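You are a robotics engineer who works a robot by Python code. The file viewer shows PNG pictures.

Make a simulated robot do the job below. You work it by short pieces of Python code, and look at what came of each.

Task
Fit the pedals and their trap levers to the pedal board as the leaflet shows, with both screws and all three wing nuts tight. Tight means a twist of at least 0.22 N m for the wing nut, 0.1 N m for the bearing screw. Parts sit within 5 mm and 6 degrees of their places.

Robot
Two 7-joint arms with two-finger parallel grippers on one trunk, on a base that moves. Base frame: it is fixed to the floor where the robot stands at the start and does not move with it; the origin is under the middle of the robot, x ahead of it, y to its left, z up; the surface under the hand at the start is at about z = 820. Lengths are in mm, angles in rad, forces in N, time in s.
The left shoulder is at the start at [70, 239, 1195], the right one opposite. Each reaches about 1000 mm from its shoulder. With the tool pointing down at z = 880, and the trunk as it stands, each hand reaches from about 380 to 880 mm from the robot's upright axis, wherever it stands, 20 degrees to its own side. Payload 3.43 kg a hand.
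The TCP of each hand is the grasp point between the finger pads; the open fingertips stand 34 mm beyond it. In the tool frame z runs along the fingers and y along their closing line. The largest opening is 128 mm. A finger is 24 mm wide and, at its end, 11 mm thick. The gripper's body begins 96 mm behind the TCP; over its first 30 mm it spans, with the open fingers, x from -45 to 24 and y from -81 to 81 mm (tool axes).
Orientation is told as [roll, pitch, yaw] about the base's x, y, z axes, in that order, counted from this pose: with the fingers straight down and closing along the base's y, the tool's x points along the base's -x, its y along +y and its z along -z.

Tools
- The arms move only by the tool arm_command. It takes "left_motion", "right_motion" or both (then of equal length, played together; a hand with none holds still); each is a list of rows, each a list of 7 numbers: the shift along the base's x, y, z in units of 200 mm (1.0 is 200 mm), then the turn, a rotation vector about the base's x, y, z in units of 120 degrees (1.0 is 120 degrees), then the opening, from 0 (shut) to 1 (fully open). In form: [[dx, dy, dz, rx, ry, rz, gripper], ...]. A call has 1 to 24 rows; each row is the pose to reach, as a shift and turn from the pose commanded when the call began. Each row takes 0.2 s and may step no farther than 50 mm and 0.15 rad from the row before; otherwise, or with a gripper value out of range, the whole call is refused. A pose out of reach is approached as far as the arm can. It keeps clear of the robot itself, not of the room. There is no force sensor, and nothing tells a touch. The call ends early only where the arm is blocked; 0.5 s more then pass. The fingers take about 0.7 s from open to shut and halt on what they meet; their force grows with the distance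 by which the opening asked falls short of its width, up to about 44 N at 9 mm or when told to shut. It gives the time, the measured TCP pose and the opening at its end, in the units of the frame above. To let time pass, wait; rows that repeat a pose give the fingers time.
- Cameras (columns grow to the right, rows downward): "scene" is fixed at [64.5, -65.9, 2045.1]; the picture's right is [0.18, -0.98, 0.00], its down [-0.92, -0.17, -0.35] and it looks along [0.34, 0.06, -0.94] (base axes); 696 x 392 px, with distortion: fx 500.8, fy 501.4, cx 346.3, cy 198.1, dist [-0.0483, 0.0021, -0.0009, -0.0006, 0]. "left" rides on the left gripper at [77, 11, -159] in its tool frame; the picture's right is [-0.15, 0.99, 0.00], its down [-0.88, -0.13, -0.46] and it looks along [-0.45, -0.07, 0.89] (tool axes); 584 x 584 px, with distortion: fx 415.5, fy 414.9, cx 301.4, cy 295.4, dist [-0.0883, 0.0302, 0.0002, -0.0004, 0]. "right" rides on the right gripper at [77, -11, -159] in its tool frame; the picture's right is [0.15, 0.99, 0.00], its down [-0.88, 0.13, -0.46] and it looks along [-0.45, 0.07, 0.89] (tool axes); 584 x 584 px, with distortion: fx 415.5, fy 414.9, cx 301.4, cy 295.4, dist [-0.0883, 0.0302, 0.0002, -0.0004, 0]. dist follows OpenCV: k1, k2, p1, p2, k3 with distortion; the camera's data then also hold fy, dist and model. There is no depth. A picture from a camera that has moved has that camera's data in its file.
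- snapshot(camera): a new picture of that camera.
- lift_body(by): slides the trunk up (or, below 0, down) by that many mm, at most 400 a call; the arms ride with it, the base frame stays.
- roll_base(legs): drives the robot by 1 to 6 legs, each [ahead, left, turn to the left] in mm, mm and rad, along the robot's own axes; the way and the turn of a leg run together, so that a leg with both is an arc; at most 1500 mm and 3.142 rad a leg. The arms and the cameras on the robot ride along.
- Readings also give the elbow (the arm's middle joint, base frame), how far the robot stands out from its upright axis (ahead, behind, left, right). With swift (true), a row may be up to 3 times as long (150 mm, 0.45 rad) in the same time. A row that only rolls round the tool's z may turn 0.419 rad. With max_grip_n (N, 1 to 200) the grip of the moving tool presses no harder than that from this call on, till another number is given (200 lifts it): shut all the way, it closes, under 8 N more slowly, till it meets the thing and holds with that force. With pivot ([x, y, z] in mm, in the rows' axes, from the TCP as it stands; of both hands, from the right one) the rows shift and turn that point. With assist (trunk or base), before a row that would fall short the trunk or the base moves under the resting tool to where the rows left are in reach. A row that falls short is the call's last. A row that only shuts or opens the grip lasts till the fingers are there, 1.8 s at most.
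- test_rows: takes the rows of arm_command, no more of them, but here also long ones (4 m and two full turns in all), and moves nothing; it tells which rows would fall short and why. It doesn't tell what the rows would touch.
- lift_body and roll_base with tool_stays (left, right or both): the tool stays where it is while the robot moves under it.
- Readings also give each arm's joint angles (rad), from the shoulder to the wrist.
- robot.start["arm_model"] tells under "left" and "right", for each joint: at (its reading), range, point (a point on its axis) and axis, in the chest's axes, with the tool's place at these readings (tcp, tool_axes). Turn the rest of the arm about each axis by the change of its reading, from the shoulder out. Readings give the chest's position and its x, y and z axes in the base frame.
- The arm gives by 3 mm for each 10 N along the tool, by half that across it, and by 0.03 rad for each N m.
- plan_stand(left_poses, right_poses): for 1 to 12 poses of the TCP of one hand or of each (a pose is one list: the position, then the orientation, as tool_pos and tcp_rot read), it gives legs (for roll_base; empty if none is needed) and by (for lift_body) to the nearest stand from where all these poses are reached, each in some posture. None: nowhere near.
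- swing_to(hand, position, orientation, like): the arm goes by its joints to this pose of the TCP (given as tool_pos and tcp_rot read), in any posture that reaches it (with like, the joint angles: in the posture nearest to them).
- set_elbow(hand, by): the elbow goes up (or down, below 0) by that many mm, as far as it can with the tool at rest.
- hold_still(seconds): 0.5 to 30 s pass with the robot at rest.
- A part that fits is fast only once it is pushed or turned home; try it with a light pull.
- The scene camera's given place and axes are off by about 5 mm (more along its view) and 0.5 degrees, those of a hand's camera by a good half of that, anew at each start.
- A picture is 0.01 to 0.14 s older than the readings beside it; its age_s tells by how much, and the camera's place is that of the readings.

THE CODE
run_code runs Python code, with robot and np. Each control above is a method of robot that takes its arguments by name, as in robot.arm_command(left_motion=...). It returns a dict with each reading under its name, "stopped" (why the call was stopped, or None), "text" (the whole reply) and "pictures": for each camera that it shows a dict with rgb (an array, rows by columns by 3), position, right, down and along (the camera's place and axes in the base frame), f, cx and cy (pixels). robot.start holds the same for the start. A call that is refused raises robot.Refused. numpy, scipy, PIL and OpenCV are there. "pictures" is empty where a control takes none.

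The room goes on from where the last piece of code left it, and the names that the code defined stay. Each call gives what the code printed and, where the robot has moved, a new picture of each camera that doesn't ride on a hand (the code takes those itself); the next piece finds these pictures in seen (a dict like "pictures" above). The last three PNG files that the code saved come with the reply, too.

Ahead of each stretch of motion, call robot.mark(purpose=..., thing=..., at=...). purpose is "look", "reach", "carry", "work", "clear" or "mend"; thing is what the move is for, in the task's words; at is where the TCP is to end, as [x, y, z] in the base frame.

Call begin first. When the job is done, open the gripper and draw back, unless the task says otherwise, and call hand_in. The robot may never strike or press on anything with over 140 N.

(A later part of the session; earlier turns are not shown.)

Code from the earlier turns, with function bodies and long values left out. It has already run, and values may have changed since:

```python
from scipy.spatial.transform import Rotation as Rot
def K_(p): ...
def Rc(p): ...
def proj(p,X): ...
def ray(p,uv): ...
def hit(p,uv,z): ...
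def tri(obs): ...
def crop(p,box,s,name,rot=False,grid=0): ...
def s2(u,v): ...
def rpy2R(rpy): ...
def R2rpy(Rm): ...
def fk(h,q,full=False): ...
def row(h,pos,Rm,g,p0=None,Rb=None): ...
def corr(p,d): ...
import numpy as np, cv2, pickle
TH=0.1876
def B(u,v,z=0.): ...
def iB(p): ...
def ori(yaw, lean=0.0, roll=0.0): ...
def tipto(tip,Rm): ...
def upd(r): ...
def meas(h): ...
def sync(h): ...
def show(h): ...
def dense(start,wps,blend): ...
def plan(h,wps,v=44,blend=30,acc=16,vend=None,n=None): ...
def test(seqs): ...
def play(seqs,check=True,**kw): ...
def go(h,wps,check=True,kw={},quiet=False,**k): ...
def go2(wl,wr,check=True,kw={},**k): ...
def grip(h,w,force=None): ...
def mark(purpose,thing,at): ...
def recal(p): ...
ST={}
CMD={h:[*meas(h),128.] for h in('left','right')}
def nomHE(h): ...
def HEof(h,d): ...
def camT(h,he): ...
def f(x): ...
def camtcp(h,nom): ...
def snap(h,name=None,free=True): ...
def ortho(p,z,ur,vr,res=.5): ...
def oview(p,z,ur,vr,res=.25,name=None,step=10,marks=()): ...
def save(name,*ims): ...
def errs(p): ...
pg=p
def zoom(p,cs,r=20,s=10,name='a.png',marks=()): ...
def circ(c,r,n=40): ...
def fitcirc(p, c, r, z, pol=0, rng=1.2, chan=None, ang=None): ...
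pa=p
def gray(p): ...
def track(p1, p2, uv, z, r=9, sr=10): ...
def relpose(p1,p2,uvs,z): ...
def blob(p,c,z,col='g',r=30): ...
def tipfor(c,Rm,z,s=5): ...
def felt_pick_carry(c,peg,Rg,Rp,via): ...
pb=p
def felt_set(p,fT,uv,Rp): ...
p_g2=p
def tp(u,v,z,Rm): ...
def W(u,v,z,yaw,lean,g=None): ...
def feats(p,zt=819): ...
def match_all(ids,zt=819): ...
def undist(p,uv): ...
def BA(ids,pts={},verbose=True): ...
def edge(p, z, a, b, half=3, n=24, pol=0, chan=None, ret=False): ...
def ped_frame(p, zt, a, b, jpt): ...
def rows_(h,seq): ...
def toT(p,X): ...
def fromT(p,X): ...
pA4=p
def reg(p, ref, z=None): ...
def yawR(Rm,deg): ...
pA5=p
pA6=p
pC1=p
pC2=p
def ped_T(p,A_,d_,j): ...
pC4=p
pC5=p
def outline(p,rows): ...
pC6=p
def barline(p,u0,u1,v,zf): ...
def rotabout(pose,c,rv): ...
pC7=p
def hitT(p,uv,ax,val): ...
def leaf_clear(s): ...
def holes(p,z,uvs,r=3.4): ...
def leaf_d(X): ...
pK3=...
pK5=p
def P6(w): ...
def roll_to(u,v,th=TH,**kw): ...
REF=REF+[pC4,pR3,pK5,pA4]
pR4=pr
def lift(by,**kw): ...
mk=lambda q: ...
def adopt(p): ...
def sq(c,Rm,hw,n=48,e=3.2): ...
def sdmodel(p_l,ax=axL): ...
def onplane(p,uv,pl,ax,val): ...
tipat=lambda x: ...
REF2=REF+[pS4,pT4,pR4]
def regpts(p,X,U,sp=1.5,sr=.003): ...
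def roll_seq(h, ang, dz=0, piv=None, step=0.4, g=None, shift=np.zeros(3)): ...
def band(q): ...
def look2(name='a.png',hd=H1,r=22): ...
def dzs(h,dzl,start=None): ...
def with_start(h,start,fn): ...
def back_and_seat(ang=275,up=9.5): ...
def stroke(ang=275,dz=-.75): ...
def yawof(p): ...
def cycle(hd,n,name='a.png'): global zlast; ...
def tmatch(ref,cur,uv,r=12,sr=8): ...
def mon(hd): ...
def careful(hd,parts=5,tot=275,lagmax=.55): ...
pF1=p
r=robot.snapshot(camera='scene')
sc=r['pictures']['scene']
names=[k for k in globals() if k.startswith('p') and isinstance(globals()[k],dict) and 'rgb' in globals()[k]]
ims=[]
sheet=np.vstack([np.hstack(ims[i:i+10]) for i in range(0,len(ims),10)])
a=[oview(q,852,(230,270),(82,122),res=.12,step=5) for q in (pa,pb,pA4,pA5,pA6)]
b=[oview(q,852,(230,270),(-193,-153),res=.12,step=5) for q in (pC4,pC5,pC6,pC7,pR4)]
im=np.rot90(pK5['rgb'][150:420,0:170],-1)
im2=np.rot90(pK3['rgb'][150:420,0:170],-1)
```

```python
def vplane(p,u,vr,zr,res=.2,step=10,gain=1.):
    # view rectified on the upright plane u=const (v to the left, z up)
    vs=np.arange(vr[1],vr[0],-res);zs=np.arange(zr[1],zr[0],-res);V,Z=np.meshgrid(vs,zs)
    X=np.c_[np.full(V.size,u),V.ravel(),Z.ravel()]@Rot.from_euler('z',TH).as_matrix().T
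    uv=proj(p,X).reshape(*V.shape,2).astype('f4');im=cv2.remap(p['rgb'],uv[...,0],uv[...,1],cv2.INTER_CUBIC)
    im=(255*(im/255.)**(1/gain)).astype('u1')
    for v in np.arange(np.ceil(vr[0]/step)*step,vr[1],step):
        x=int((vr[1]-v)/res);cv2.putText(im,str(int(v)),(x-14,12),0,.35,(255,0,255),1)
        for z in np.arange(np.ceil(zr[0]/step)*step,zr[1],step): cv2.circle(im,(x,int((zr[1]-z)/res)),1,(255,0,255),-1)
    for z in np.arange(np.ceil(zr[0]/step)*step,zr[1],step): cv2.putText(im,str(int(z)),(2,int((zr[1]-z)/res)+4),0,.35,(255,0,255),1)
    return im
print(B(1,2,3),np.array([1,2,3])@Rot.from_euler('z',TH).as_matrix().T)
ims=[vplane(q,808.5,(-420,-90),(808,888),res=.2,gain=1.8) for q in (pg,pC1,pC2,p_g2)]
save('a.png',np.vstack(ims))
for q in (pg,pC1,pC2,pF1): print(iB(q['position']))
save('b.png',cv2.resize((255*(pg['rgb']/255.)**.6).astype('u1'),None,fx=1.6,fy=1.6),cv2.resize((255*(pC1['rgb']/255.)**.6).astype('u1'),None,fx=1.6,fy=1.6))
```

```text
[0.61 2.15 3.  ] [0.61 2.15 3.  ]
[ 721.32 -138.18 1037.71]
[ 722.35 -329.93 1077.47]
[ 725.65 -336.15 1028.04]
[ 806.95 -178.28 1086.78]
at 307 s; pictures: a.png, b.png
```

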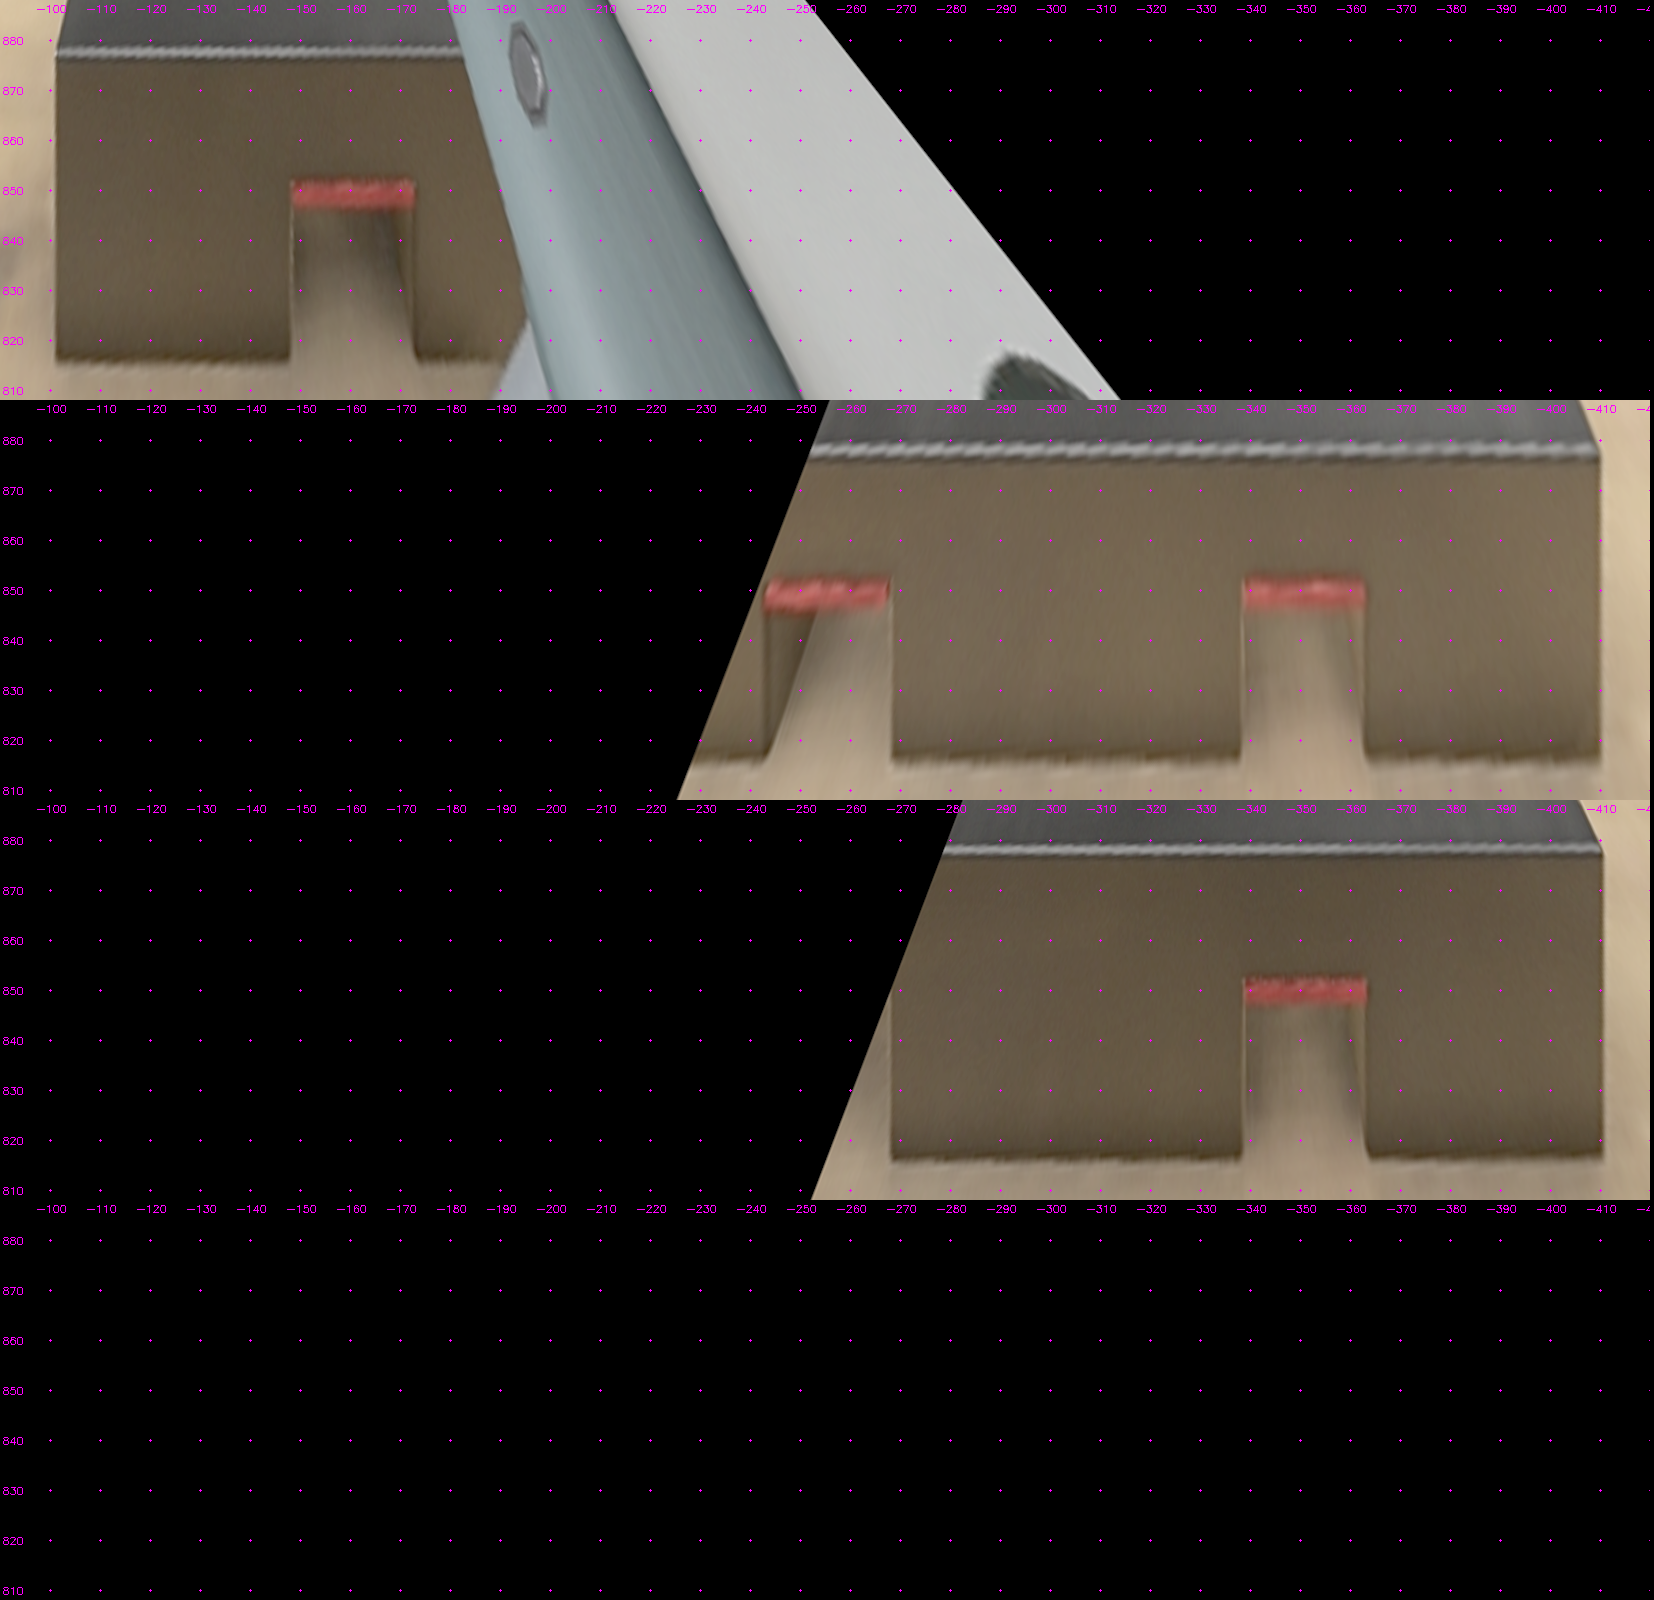

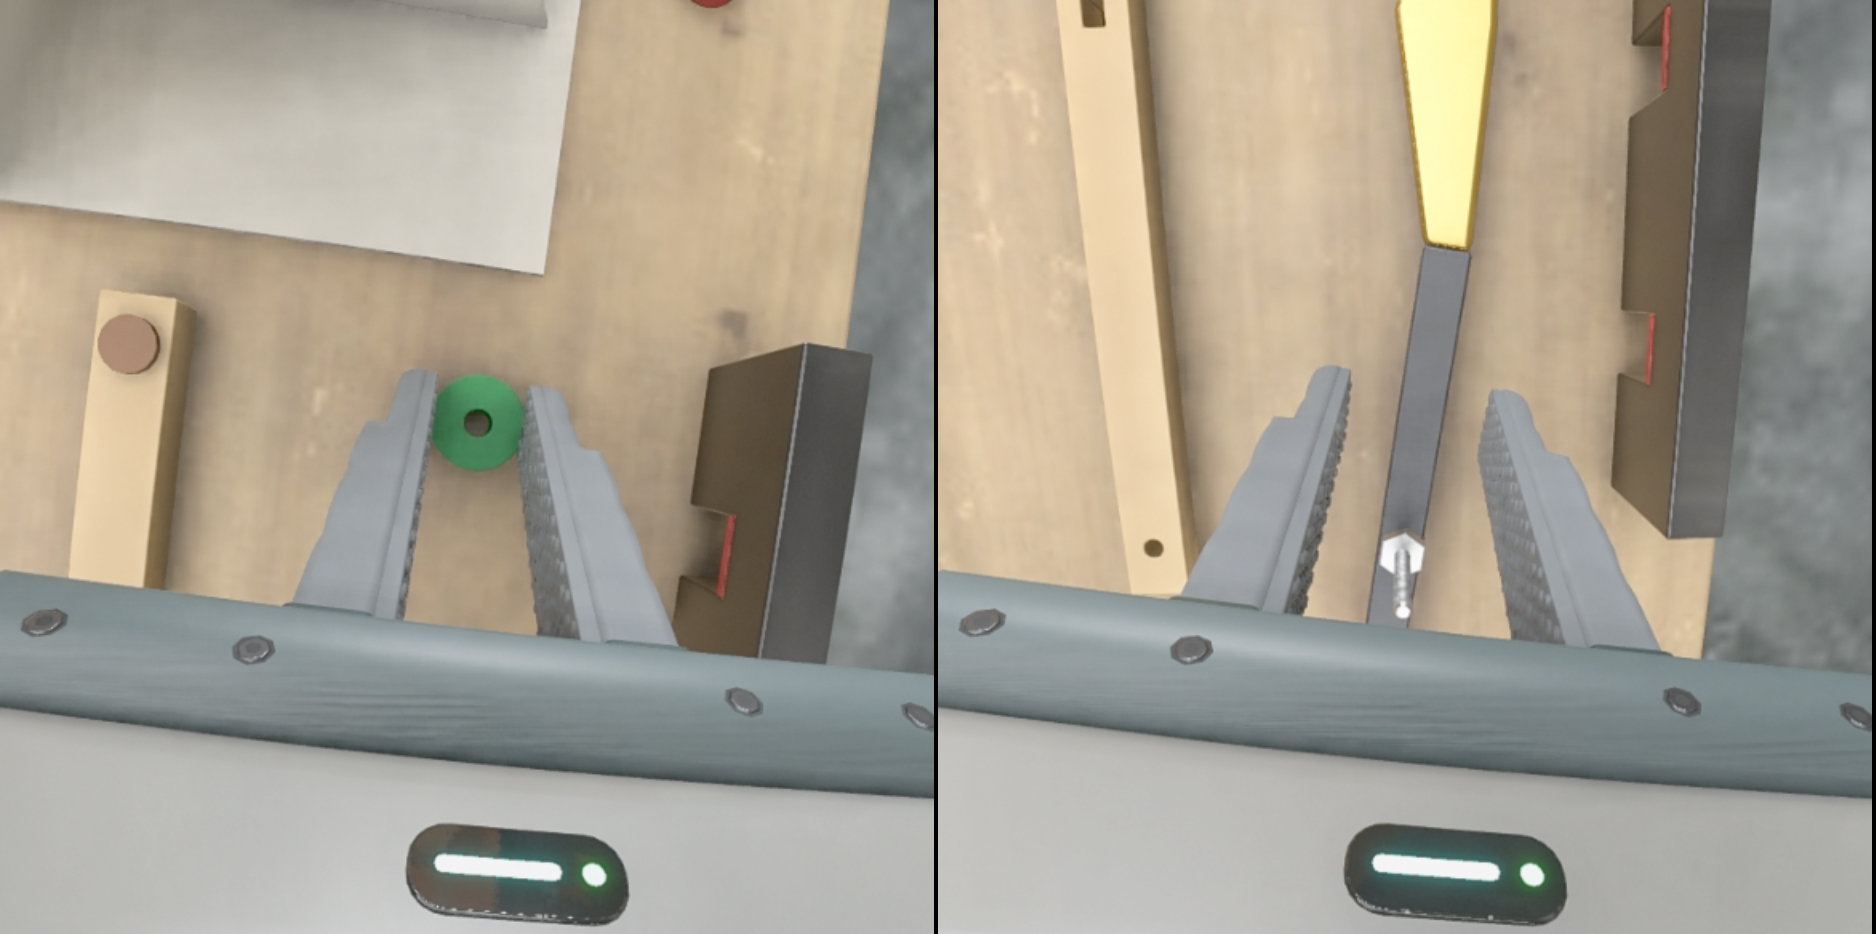

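```python
adopt(pF1)
mark('reach','front rail',W(818.3,-255.6,852,-90,0)[0])
go('right',[W(818.3,-255.6,852,-90,0,40)],v=30)
grip('right',0,200)
pF2=snap('right','a.png',free=False);reg(pF2,REF2+[pF1,pC1,pC2]);errs(pF2);show('right')
print(iB(fromT(pF2,[0,0,34])),yawof(pF2))
save('b.png',oview(pF2,878,(790,850),(-300,-130),res=.2))
```

```text
right tcp [ 852.7 -100.7  886.8] tipB [ 818.89 -257.9   852.8 ] err [ 1.09 -2.2   0.8 ] [0.09 0.13 0.07] w 40.3 q [ 1.47  0.33 -1.54  0.72 -1.63  1.5  -1.18] elb [551.5, -259.6, 1153.1] t 308.3
right tcp [ 852.2 -100.6  887. ] tipB [ 818.66 -257.77  853.  ] err [ 0.59 -2.1   1.  ] [ 0.05 -0.28  0.13] w 19.6 q [ 1.47  0.34 -1.54  0.74 -1.64  1.49 -1.17] elb [548.2, -262.0, 1150.1] t 308.9
reg 125 [1.03 1.38 0.66] [-0.02 -0.03 -0.05] med px 0.28
read-cmd [ 0.19 -2.17  1.  ] cam-cmd [-2.41 -1.73 -1.07] rot [-0.02 -0.28  0.03]
right tcp [ 852.2 -100.6  887. ] tipB [ 818.66 -257.77  853.  ] err [ 0.59 -2.1   1.  ] [ 0.05 -0.28  0.13] w 19.6 q [ 1.47  0.34 -1.54  0.74 -1.64  1.49 -1.17] elb [548.2, -262.0, 1150.1] t 308.9
[ 818.38 -256.18  852.63] -89.96816668337564
at 309 s; pictures: scene, a.png, b.png
```

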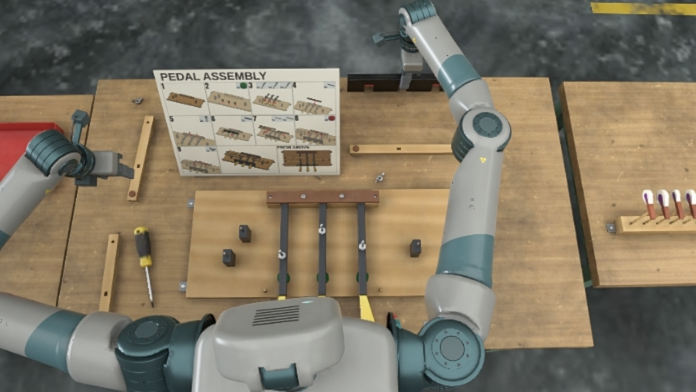

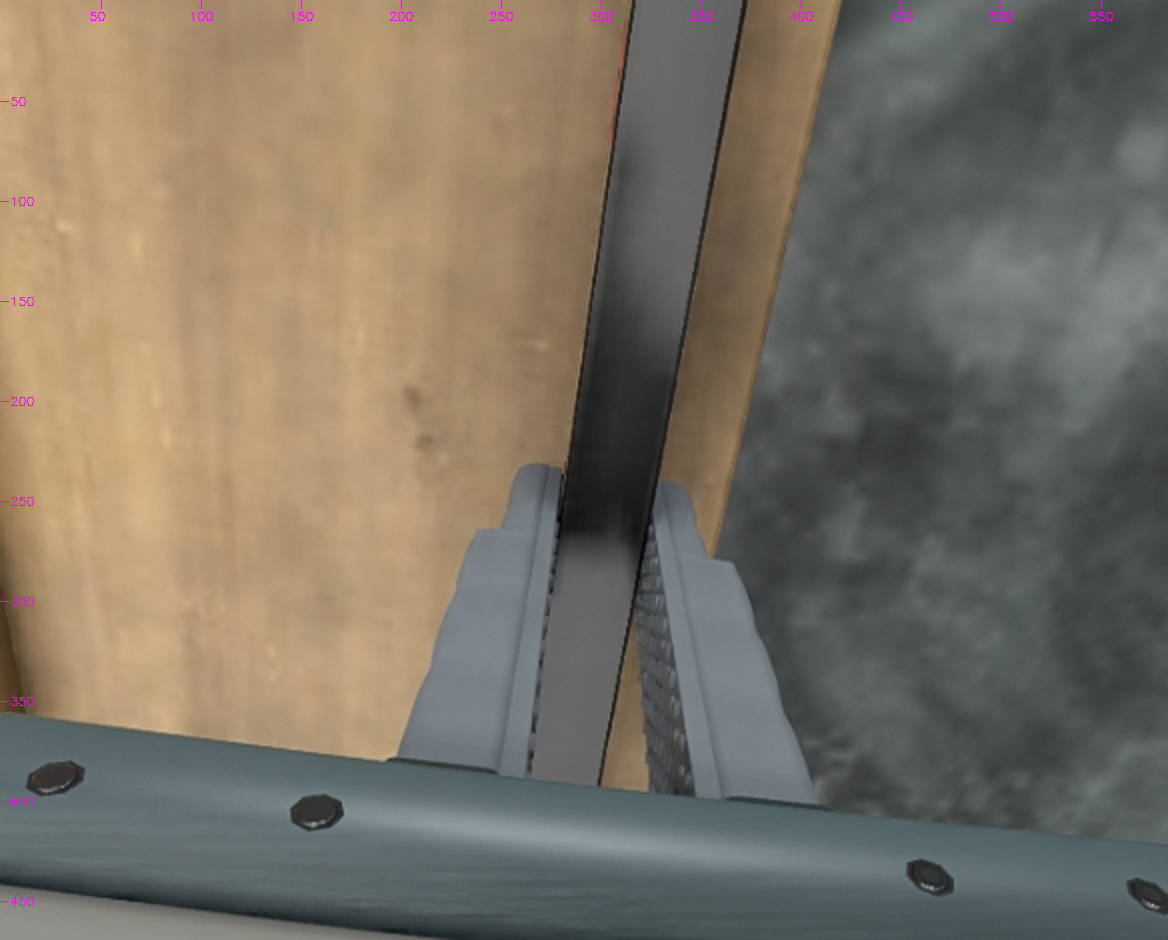

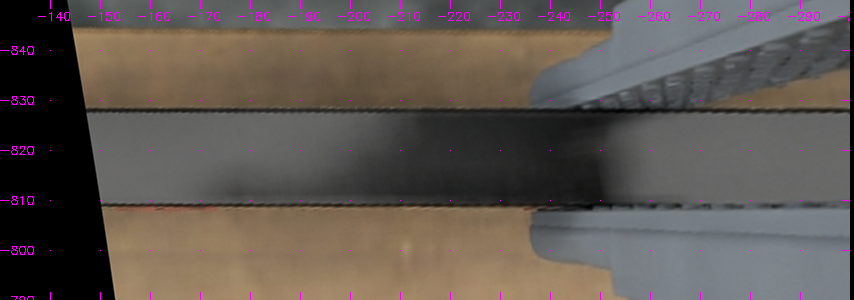

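```python
def edgeline(p,z,u0,vs,pol,rng=2.0):
    # u of an edge running along v, at height z
    out=[]
    for v in vs:
        us=np.linspace(u0-rng,u0+rng,41);X=np.array([[B(u,v+d,z) for u in us] for d in(-2,-1,0,1,2)]).reshape(-1,3)
        uv=proj(p,X).reshape(5,41,2).astype('f4');sm=cv2.remap(p['rgb'].astype('f4'),uv[...,0],uv[...,1],cv2.INTER_CUBIC).mean((0,2))
        out.append(us[np.argmin(sm)] if pol==0 else us[2:-2][np.argmax(pol*(sm[4:]-sm[:-4]))])
    return np.array(out)
vs=np.array([-155,-165,-180,-190,-200,-265,-275,-285,-295])
e1=edgeline(pF2,877.5,809,vs,0,1.2);e2=edgeline(pF2,877.5,828,vs,0,1.2);print(e1,e2,np.polyfit(vs+255.6,(e1+e2)/2,1))
vs1=np.array([-140,-155,-165,-180,-190,-270,-285,-300,-320,-340])
e1=edgeline(pF1,877.5,809,vs1,0,1.2);e2=edgeline(pF1,877.5,828,vs1,0,1.2);print(e1,e2,np.polyfit(vs1+255.6,(e1+e2)/2,1))
s=plan('right',[W(818,-256,900,-90,0),W(640,-256,985,-90,0),W(300,-60,985,-90,0),W(247.5,-34.4,960,-90,0),W(247.5,-34.4,871,-90,0)])
print(len(s));print(test({'right':s}))
print(ST['stands out'],ST['trunk travel left (down, up)'])
```

```text
[809.06 809.06 809.06 809.06 809.06 809.   808.94 808.94 809.  ] [828.12 828.06 828.06 828.06 828.06 828.06 828.   827.94 828.06] [  0.   818.51]
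[808.94 808.82 808.76 808.76 808.88 808.64 808.64 808.52 808.64 808.4 ] [827.88 827.88 827.82 827.82 827.82 827.64 827.64 827.58 827.64 827.52] [  0.   818.17]
20
right hand would fall short: row 15, 16, 17, 18, 19, 20 (row 15: joint 4 at its end (1 is at the shoulder); short by 17.0 mm and 0.0 rad; the last pose is in reach with the trunk moved by 150.0 mm; with assist the robot looks for a place from which the rows are in reach)
[875.0, 299.0, 737.0, 419.0] [-672.0, 268.0]
at 309 s; pictures: scene
```

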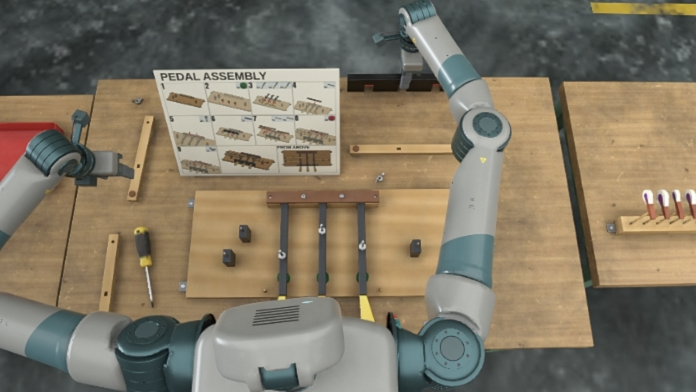

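```python
RAIL_c=toT(pF2,B(818.5,-255.6,816));RAIL_d=(B(0.0008,1,0))@pF2['tR'];RAIL_up=np.array([0,0,1.])@pF2['tR']
print(RAIL_c,RAIL_d,RAIL_up)
def frame(d,up):
    d=np.array(d,float)/np.linalg.norm(d);up=np.array(up,float);up=up-d*(up@d);up/=np.linalg.norm(up);return np.c_[d,np.cross(up,d),up]
def place_pose(cT,dT,upT,cW,dW,upW=(0,0,1.)):
    Rm=frame(dW,upW)@frame(dT,upT).T;return [np.array(cW)-Rm@cT,Rm,None]
def railpose(z,u=247.55,v=-34.35): return place_pose(RAIL_c,RAIL_d,RAIL_up,B(u,v,z),B(0.7,276,0))
mark('carry','front rail',railpose(834)[0])
lift(165)
wps=[W(720,-275,1010,-90,0),W(560,-270,995,-90,0),railpose(950,330,-60),railpose(945,275,-34.35),railpose(905),railpose(868)]
s=plan('right',wps);print(len(s),test({'right':s}));print(np.array([iB(x[0]+x[1]@RAIL_c) for x in s]).round(0))
```

```text
[ 0.59 -0.06 70.63] [ 1.  0. -0.] [-0.  0. -1.]
[15.9, -5.2, 1359.9] None
19 right hand would fall short: row 16, 17 (row 16: joint 4 at its end (1 is at the shoulder); short by 20.0 mm and 0.0 rad; another posture of the arm reaches the last pose; with assist the robot looks for a place from which the rows are in reach)
[[ 805. -260.  979.]
 [ 775. -265.  977.]
 [ 733. -272.  974.]
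 [ 692. -274.  971.]
 [ 650. -272.  967.]
 [ 608. -271.  963.]
 [ 567. -266.  959.]
 [ 532. -244.  957.]
 [ 501. -216.  956.]
 [ 470. -187.  955.]
 [ 439. -159.  954.]
 [ 408. -131.  953.]
 [ 377. -103.  952.]
 [ 346.  -75.  951.]
 [ 311.  -52.  948.]
 [ 274.  -37.  937.]
 [ 252.  -34.  904.]
 [ 248.  -34.  879.]
 [ 248.  -34.  868.]]
at 311 s; pictures: scene
```

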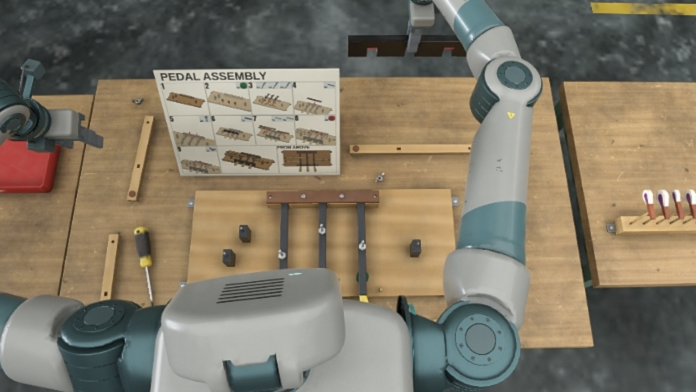

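```python
for wl in ([railpose(948,345,-45),railpose(942,296,-30),railpose(895,285,-32),railpose(880,252),railpose(868)],
           [railpose(946,345,-30),railpose(940,298,-15),railpose(890,285,-25),railpose(876,250),railpose(868)]):
    wps=[W(720,-275,1010,-90,0),W(560,-270,995,-90,0)]+wl
    s=plan('right',wps,blend=15);print(len(s),test({'right':s}));print(np.array([iB(x[0]+x[1]@RAIL_c) for x in s[-9:]]).round(0))
```

```text
19 every row is in reach
[[ 447. -151.  953.]
 [ 418. -121.  951.]
 [ 388.  -90.  950.]
 [ 359.  -60.  949.]
 [ 324.  -39.  945.]
 [ 292.  -31.  926.]
 [ 275.  -33.  891.]
 [ 252.  -34.  877.]
 [ 248.  -34.  868.]]
19 every row is in reach
[[ 446. -142.  952.]
 [ 417. -111.  950.]
 [ 389.  -79.  949.]
 [ 360.  -47.  947.]
 [ 326.  -24.  944.]
 [ 294.  -18.  923.]
 [ 277.  -27.  887.]
 [ 254.  -33.  876.]
 [ 248.  -34.  868.]]
at 311 s; pictures: scene
```

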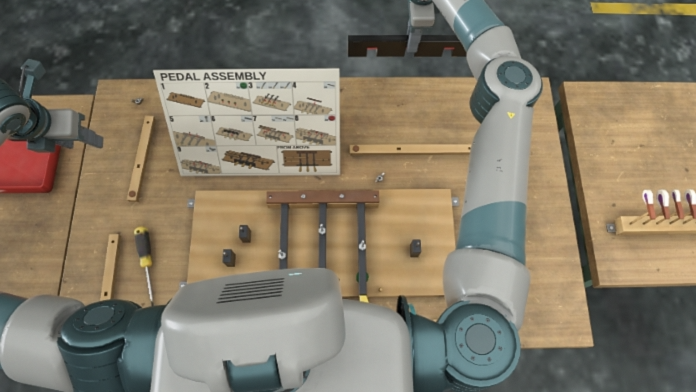

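```python
wps=[W(720,-275,1010,-90,0),W(560,-270,997,-90,0),railpose(953,345,-42),railpose(948,294,-28),railpose(895,285,-32),railpose(881,252),railpose(868)]
s=plan('right',wps,blend=12,v=40);print(len(s),test({'right':s}));print(np.array([iB(x[0]+x[1]@RAIL_c) for x in s[-9:]]).round(0))
if 'every' in str(test({'right':s})):
    play({'right':s})
    pF3=snap('right','a.png');reg(pF3,REF2+[pA5,pC5,pA6,pC6]);errs(pF3)
    def railrep(p):
        c=fromT(p,RAIL_c);d=p['tR']@RAIL_d;print('rail ends',iB(c+138*d),iB(c-138*d))
    railrep(pF3)
```

```text
20 every row is in reach
[[ 433. -135.  956.]
 [ 405. -106.  955.]
 [ 378.  -77.  954.]
 [ 351.  -48.  953.]
 [ 314.  -34.  950.]
 [ 290.  -30.  926.]
 [ 276.  -33.  891.]
 [ 252.  -34.  878.]
 [ 248.  -34.  868.]]
reg 156 [-0.9   0.94  0.2 ] [0.02 0.01 0.13] med px 0.29
read-cmd [-1.55  1.2   3.17] cam-cmd [-2.63  0.85  1.21] rot [0.18 0.23 0.06]
rail ends [245.19 105.5  870.1 ] [ 244.76 -170.5   869.22]
at 316 s; pictures: scene, a.png
```

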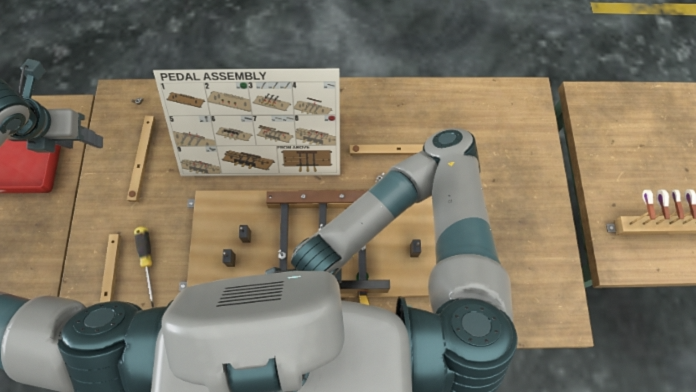

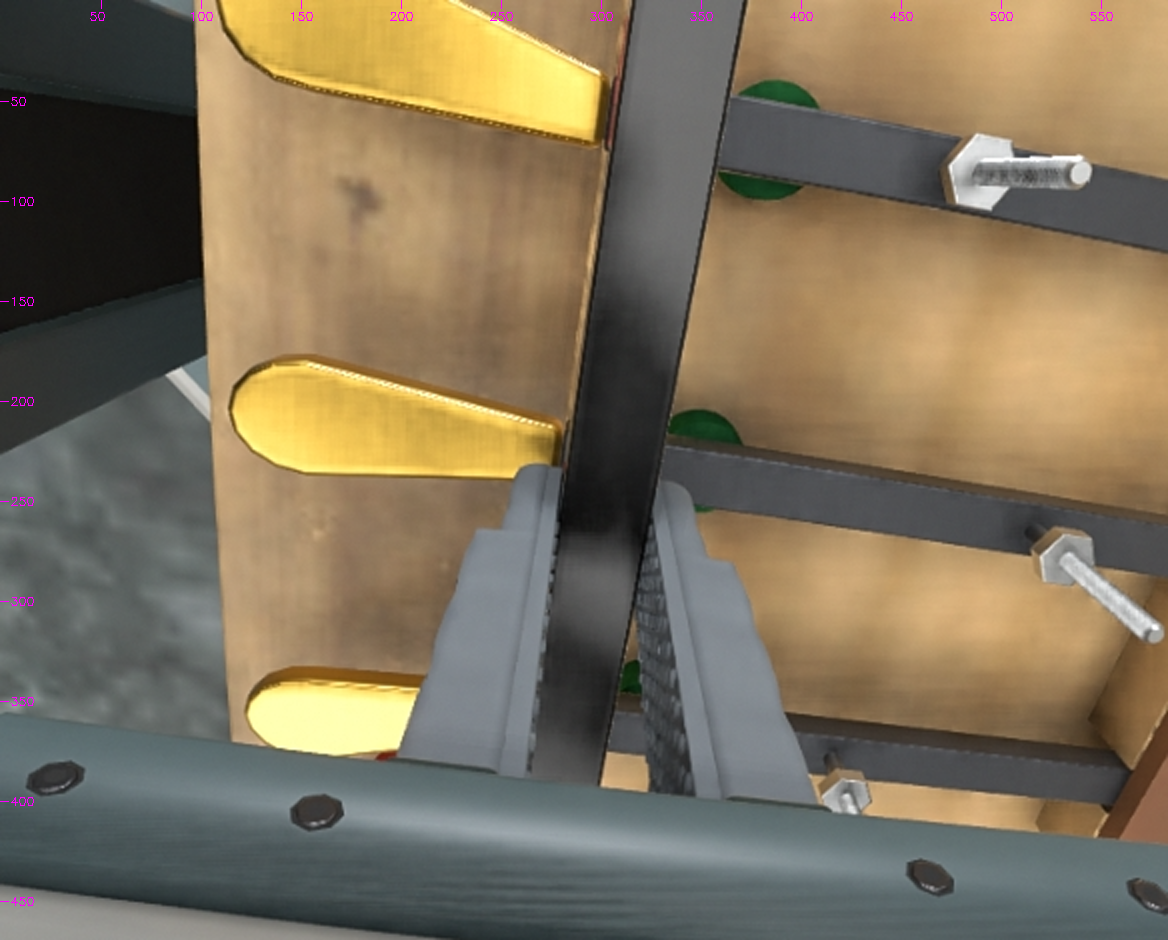

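```python
save('b.png',oview(pF3,861,(200,400),(-160,100),res=.2))
adopt(pF3)
def corr_rot(p,h):
    # let the commanded turn carry the measured turn, so that the next move takes the error out
    CMD[h][1]=p['tR'].copy()
go('right',[railpose(855.5)],v=10)
pF4=snap('right');reg(pF4,REF2+[pF3,pA5,pC5,pA6,pC6]);errs(pF4);railrep(pF4)
save('a.png',oview(pF4,861,(200,400),(-160,100),res=.2))
```

```text
right tcp [249.5  10.6 928.8] tipB [247.24 -35.4  894.81] err [ 0.06 -1.21  2.67] [1.19 0.27 0.08] w 19.5 q [ 1.07  0.22 -1.9   2.47 -2.23  1.69  0.71] elb [495.1, -223.6, 1141.9] t 316.8
reg 196 [-0.05  0.6   1.59] [0.03 0.02 0.06] med px 0.32
read-cmd [-0.17 -1.2   2.67] cam-cmd [-1.67 -0.04  3.05] rot [1.23 0.15 0.16]
rail ends [246.65 105.33 862.  ] [ 246.73 -170.61  856.06]
at 317 s; pictures: scene, b.png, a.png
```

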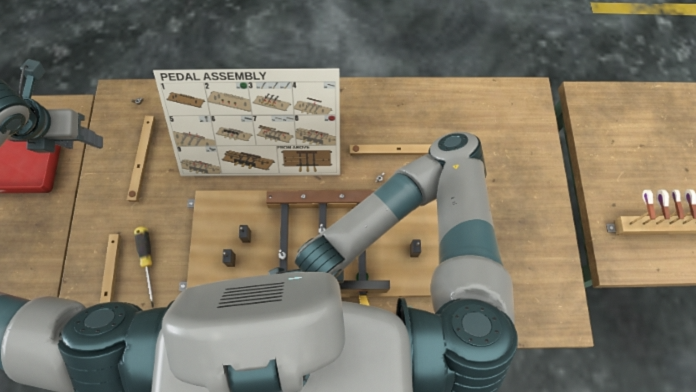

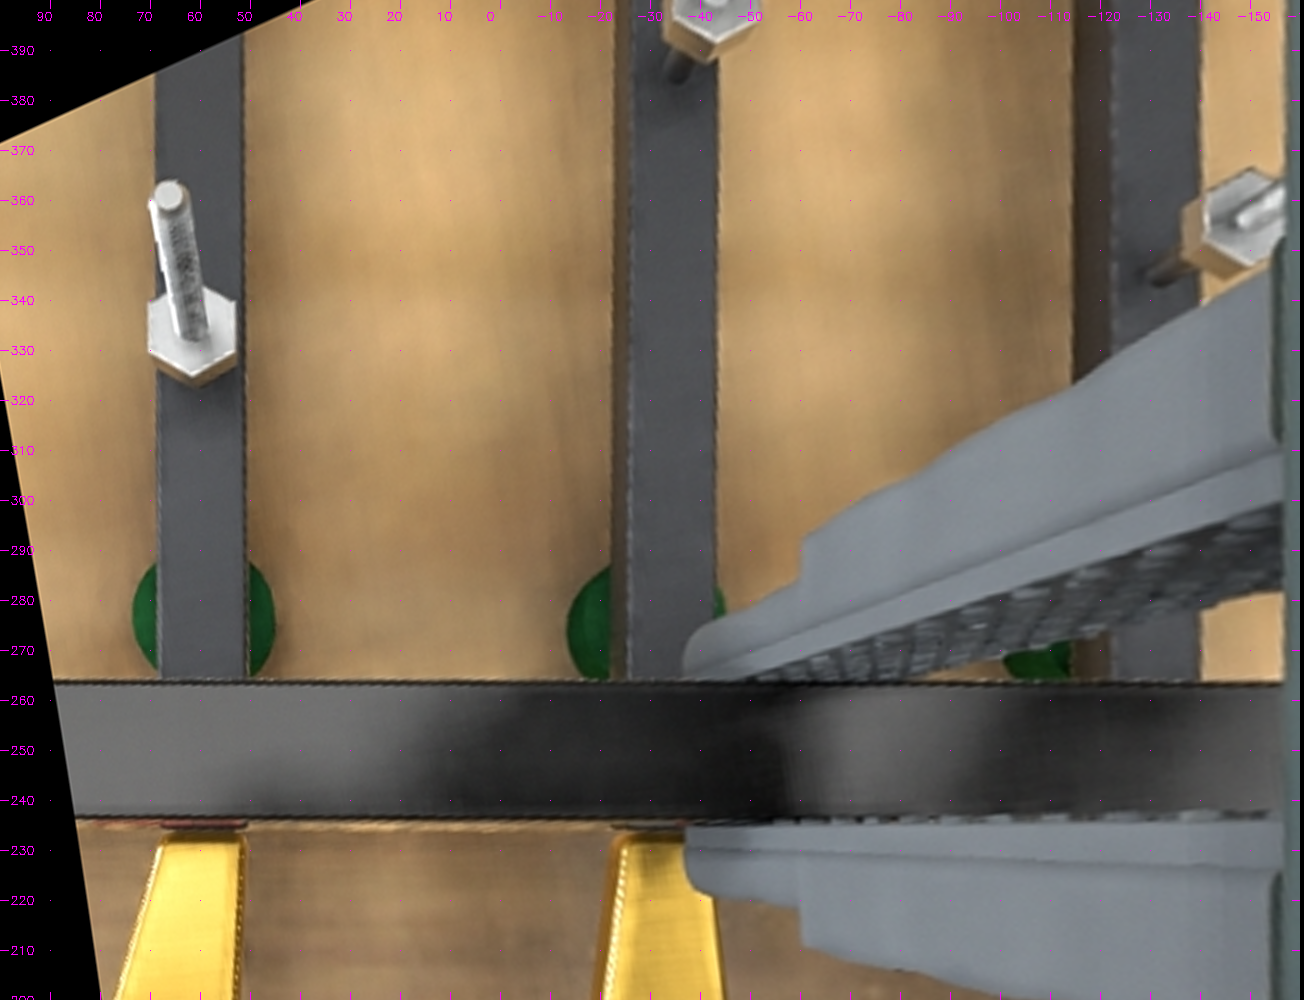

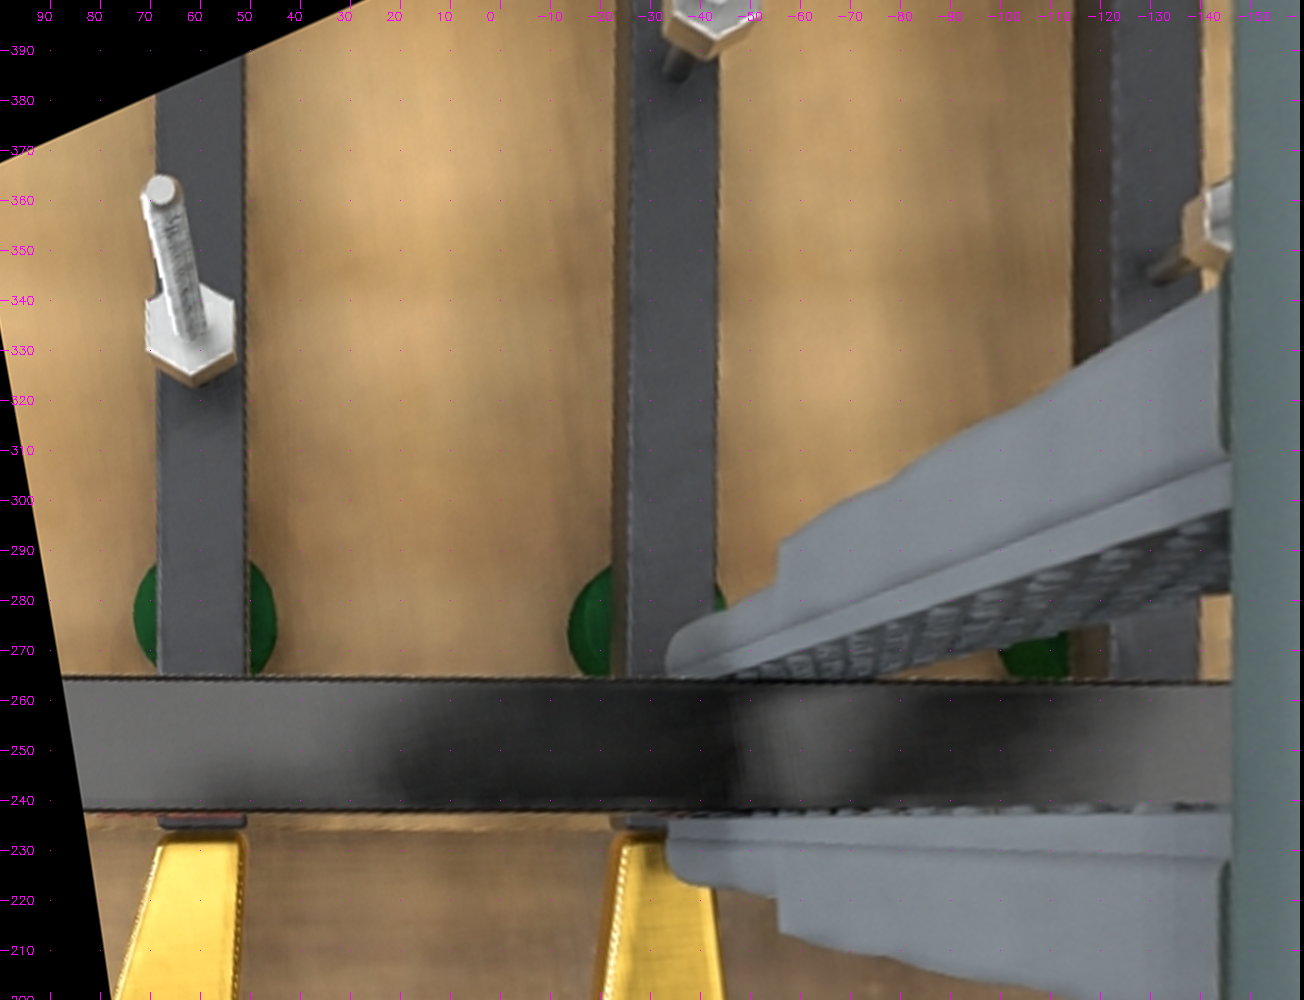

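```python
print(iB(pF4['tp']-CMD['right'][0]))
mark('carry','front rail',railpose(834)[0])
t=railpose(860.5,247.55+0.8,-34.35-1.2)
go('right',[t],v=8)
pF5=snap('right');reg(pF5,REF2+[pF3,pA5,pC5,pA6,pC6]);errs(pF5);railrep(pF5);print(iB(pF5['tp']-CMD['right'][0]))
save('a.png',oview(pF5,861,(200,400),(-160,100),res=.2))
zoom(pF2,[(308,45)],r=44,s=8,name=None)
save('b.png',*[zoom(q,[(308,45)],r=44,s=6,name=None)[0] for q in (pF2,pF3,pF5)])
```

```text
[-0.05  0.6   1.59]
right tcp [250.   10.8 930.8] tipB [247.63 -35.64 896.8 ] err [-0.45  0.02 -0.33] [0.59 0.39 0.19] w 19.5 q [ 1.07  0.22 -1.89  2.47 -2.21  1.69  0.71] elb [497.3, -223.1, 1142.2] t 317.4
reg 196 [ 0.42  1.15 -0.32] [ 0.02 -0.01  0.03] med px 0.35
read-cmd [-0.44  0.1  -0.33] cam-cmd [-0.71  0.92 -1.98] rot [0.7  0.32 0.27]
rail ends [247.68 104.8  861.12] [ 248.29 -171.18  857.73]
[ 0.42  1.15 -0.32]
at 317 s; pictures: scene, a.png, b.png
```

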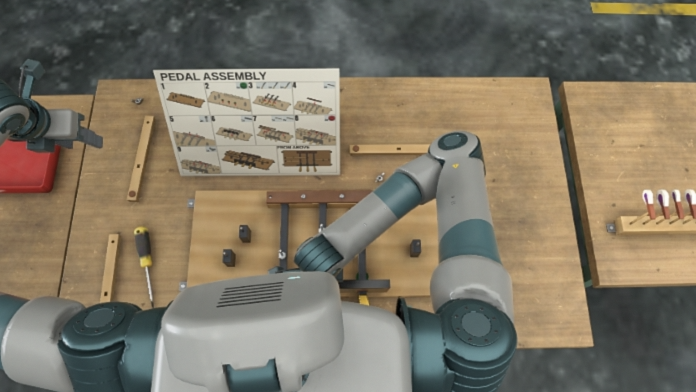

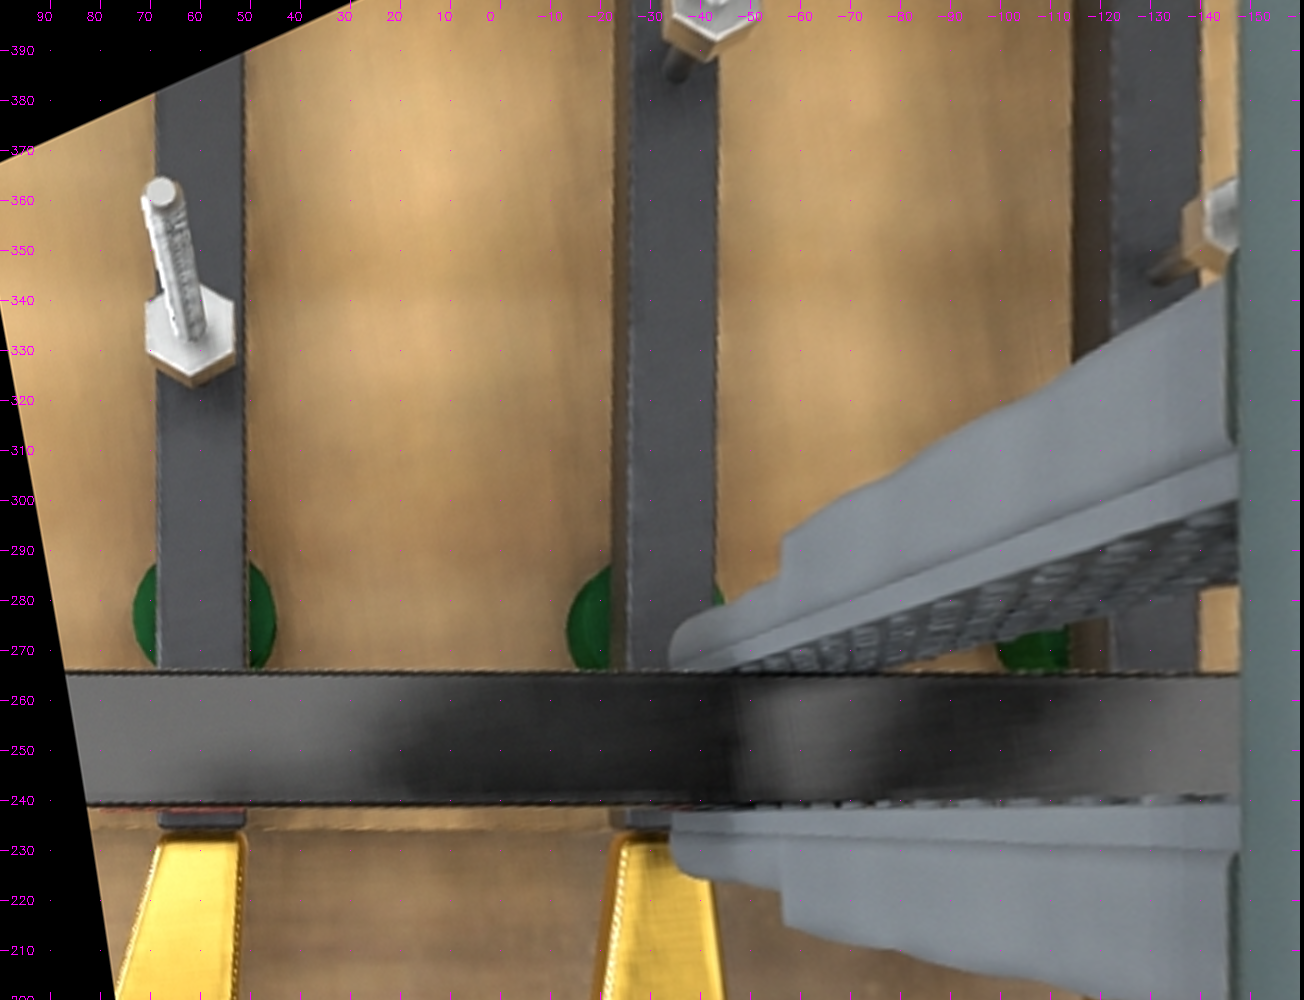

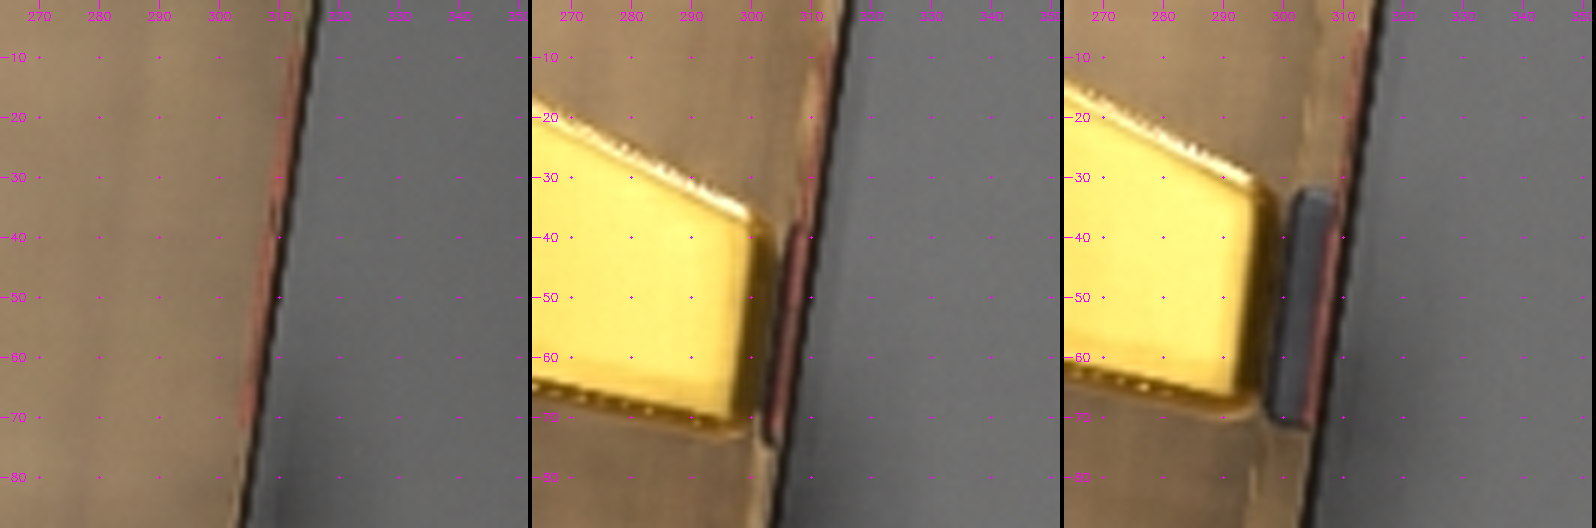

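```python
def correct(h,p,target,krot=1.0,kpos=1.0):
    # pose to command so that the measured pose p becomes target
    dR=Rot.from_matrix(target[1]@p['tR'].T).as_rotvec()*krot
    return [CMD[h][0]+kpos*(target[0]-p['tp']),Rot.from_rotvec(dR).as_matrix()@CMD[h][1],CMD[h][2]]
t=correct('right',pF5,railpose(859.5,247.55,-34.9),krot=.7)
print(iB(t[0]-CMD['right'][0]),iB(np.degrees(Rot.from_matrix(t[1]@CMD['right'][1].T).as_rotvec())))
play({'right':[t,t]})
pF6=snap('right');reg(pF6,REF2+[pF3,pA5,pC5,pA6,pC6]);errs(pF6);railrep(pF6);print(iB(pF6['tp']-CMD['right'][0]))
save('a.png',oview(pF6,861,(200,400),(-160,100),res=.2))
```

```text
[-0.83 -0.84  0.09] [-0.49 -0.22 -0.19]
reg 213 [ 0.73  0.47 -0.79] [ 0.01 -0.04  0.03] med px 0.32
read-cmd [ 1.42 -0.33 -1.25] cam-cmd [ 1.22 -0.13 -1.78] rot [ 0.07  0.11 -0.11]
rail ends [249.95 101.74 857.01] [ 247.8  -174.25  859.03]
[ 0.73  0.47 -0.79]
at 318 s; pictures: scene, a.png
```

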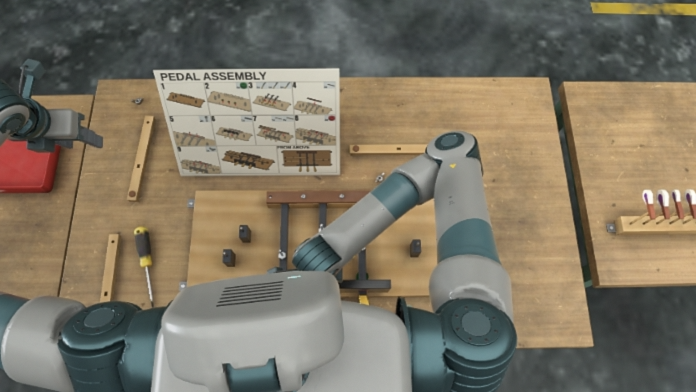

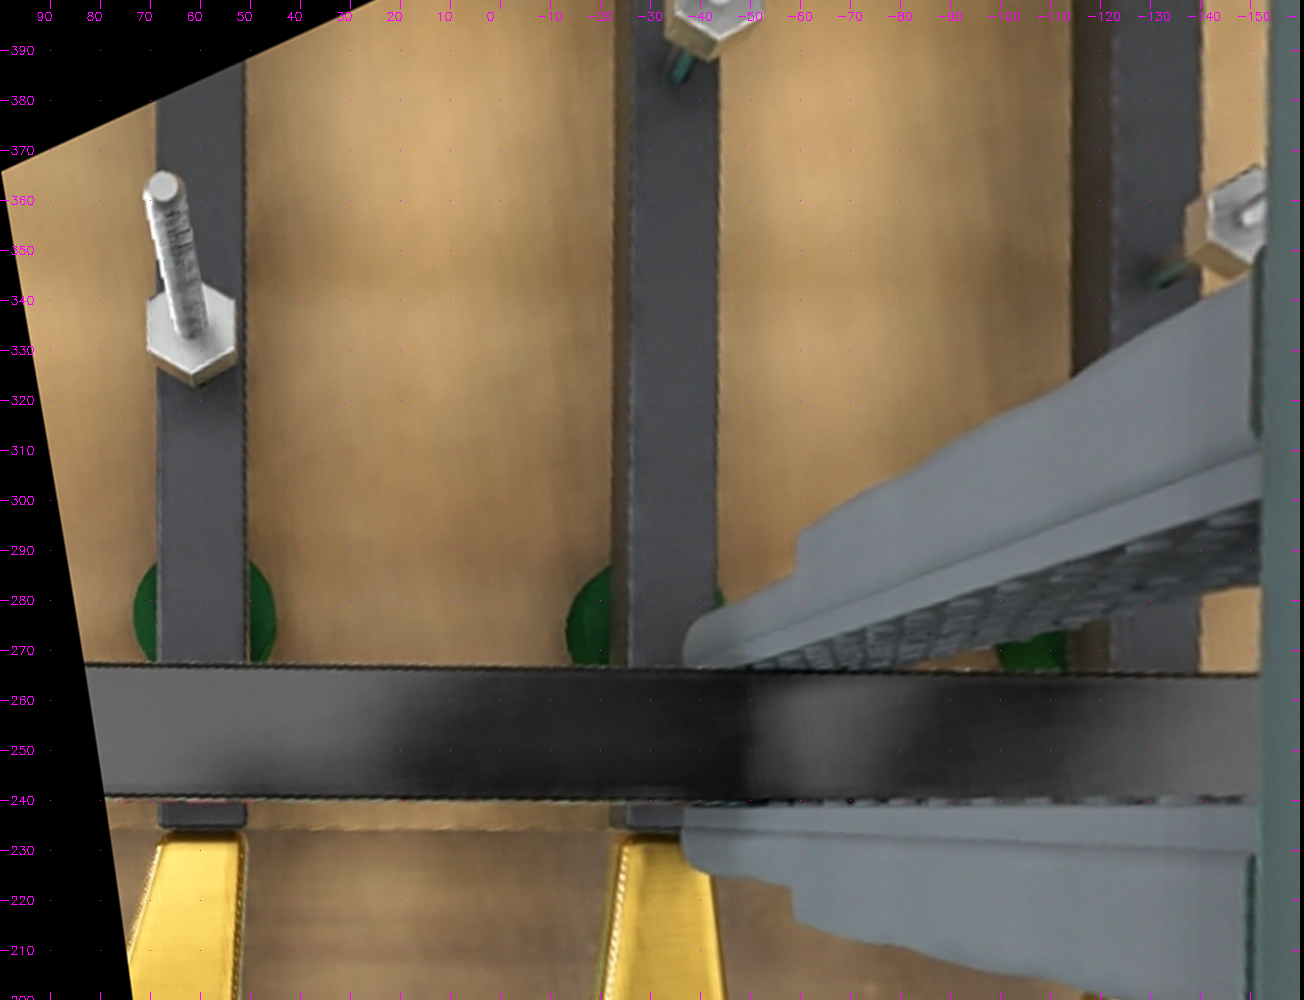

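```python
t=correct('right',pF6,railpose(853.5,247.55,-34.6),krot=1.0)
print(iB(t[0]-CMD['right'][0]),iB(np.degrees(Rot.from_matrix(t[1]@CMD['right'][1].T).as_rotvec())))
play({'right':[t,t]})
pF7=snap('right');reg(pF7,REF2+[pF3,pA5,pC5,pA6,pC6]);errs(pF7);railrep(pF7);print(iB(pF7['tp']-CMD['right'][0]))
```

```text
[-1.19  1.14 -4.52] [0.42 0.11 0.3 ]
reg 201 [ 0.29  0.59 -0.22] [ 0.01 -0.01  0.08] med px 0.3
read-cmd [ 0.81 -0.23 -0.32] cam-cmd [-0.81 -1.76 -1.67] rot [0.03 0.14 0.13]
rail ends [246.85 102.8  853.31] [ 247.29 -173.2   853.51]
[ 0.29  0.59 -0.22]
at 319 s; pictures: scene
```

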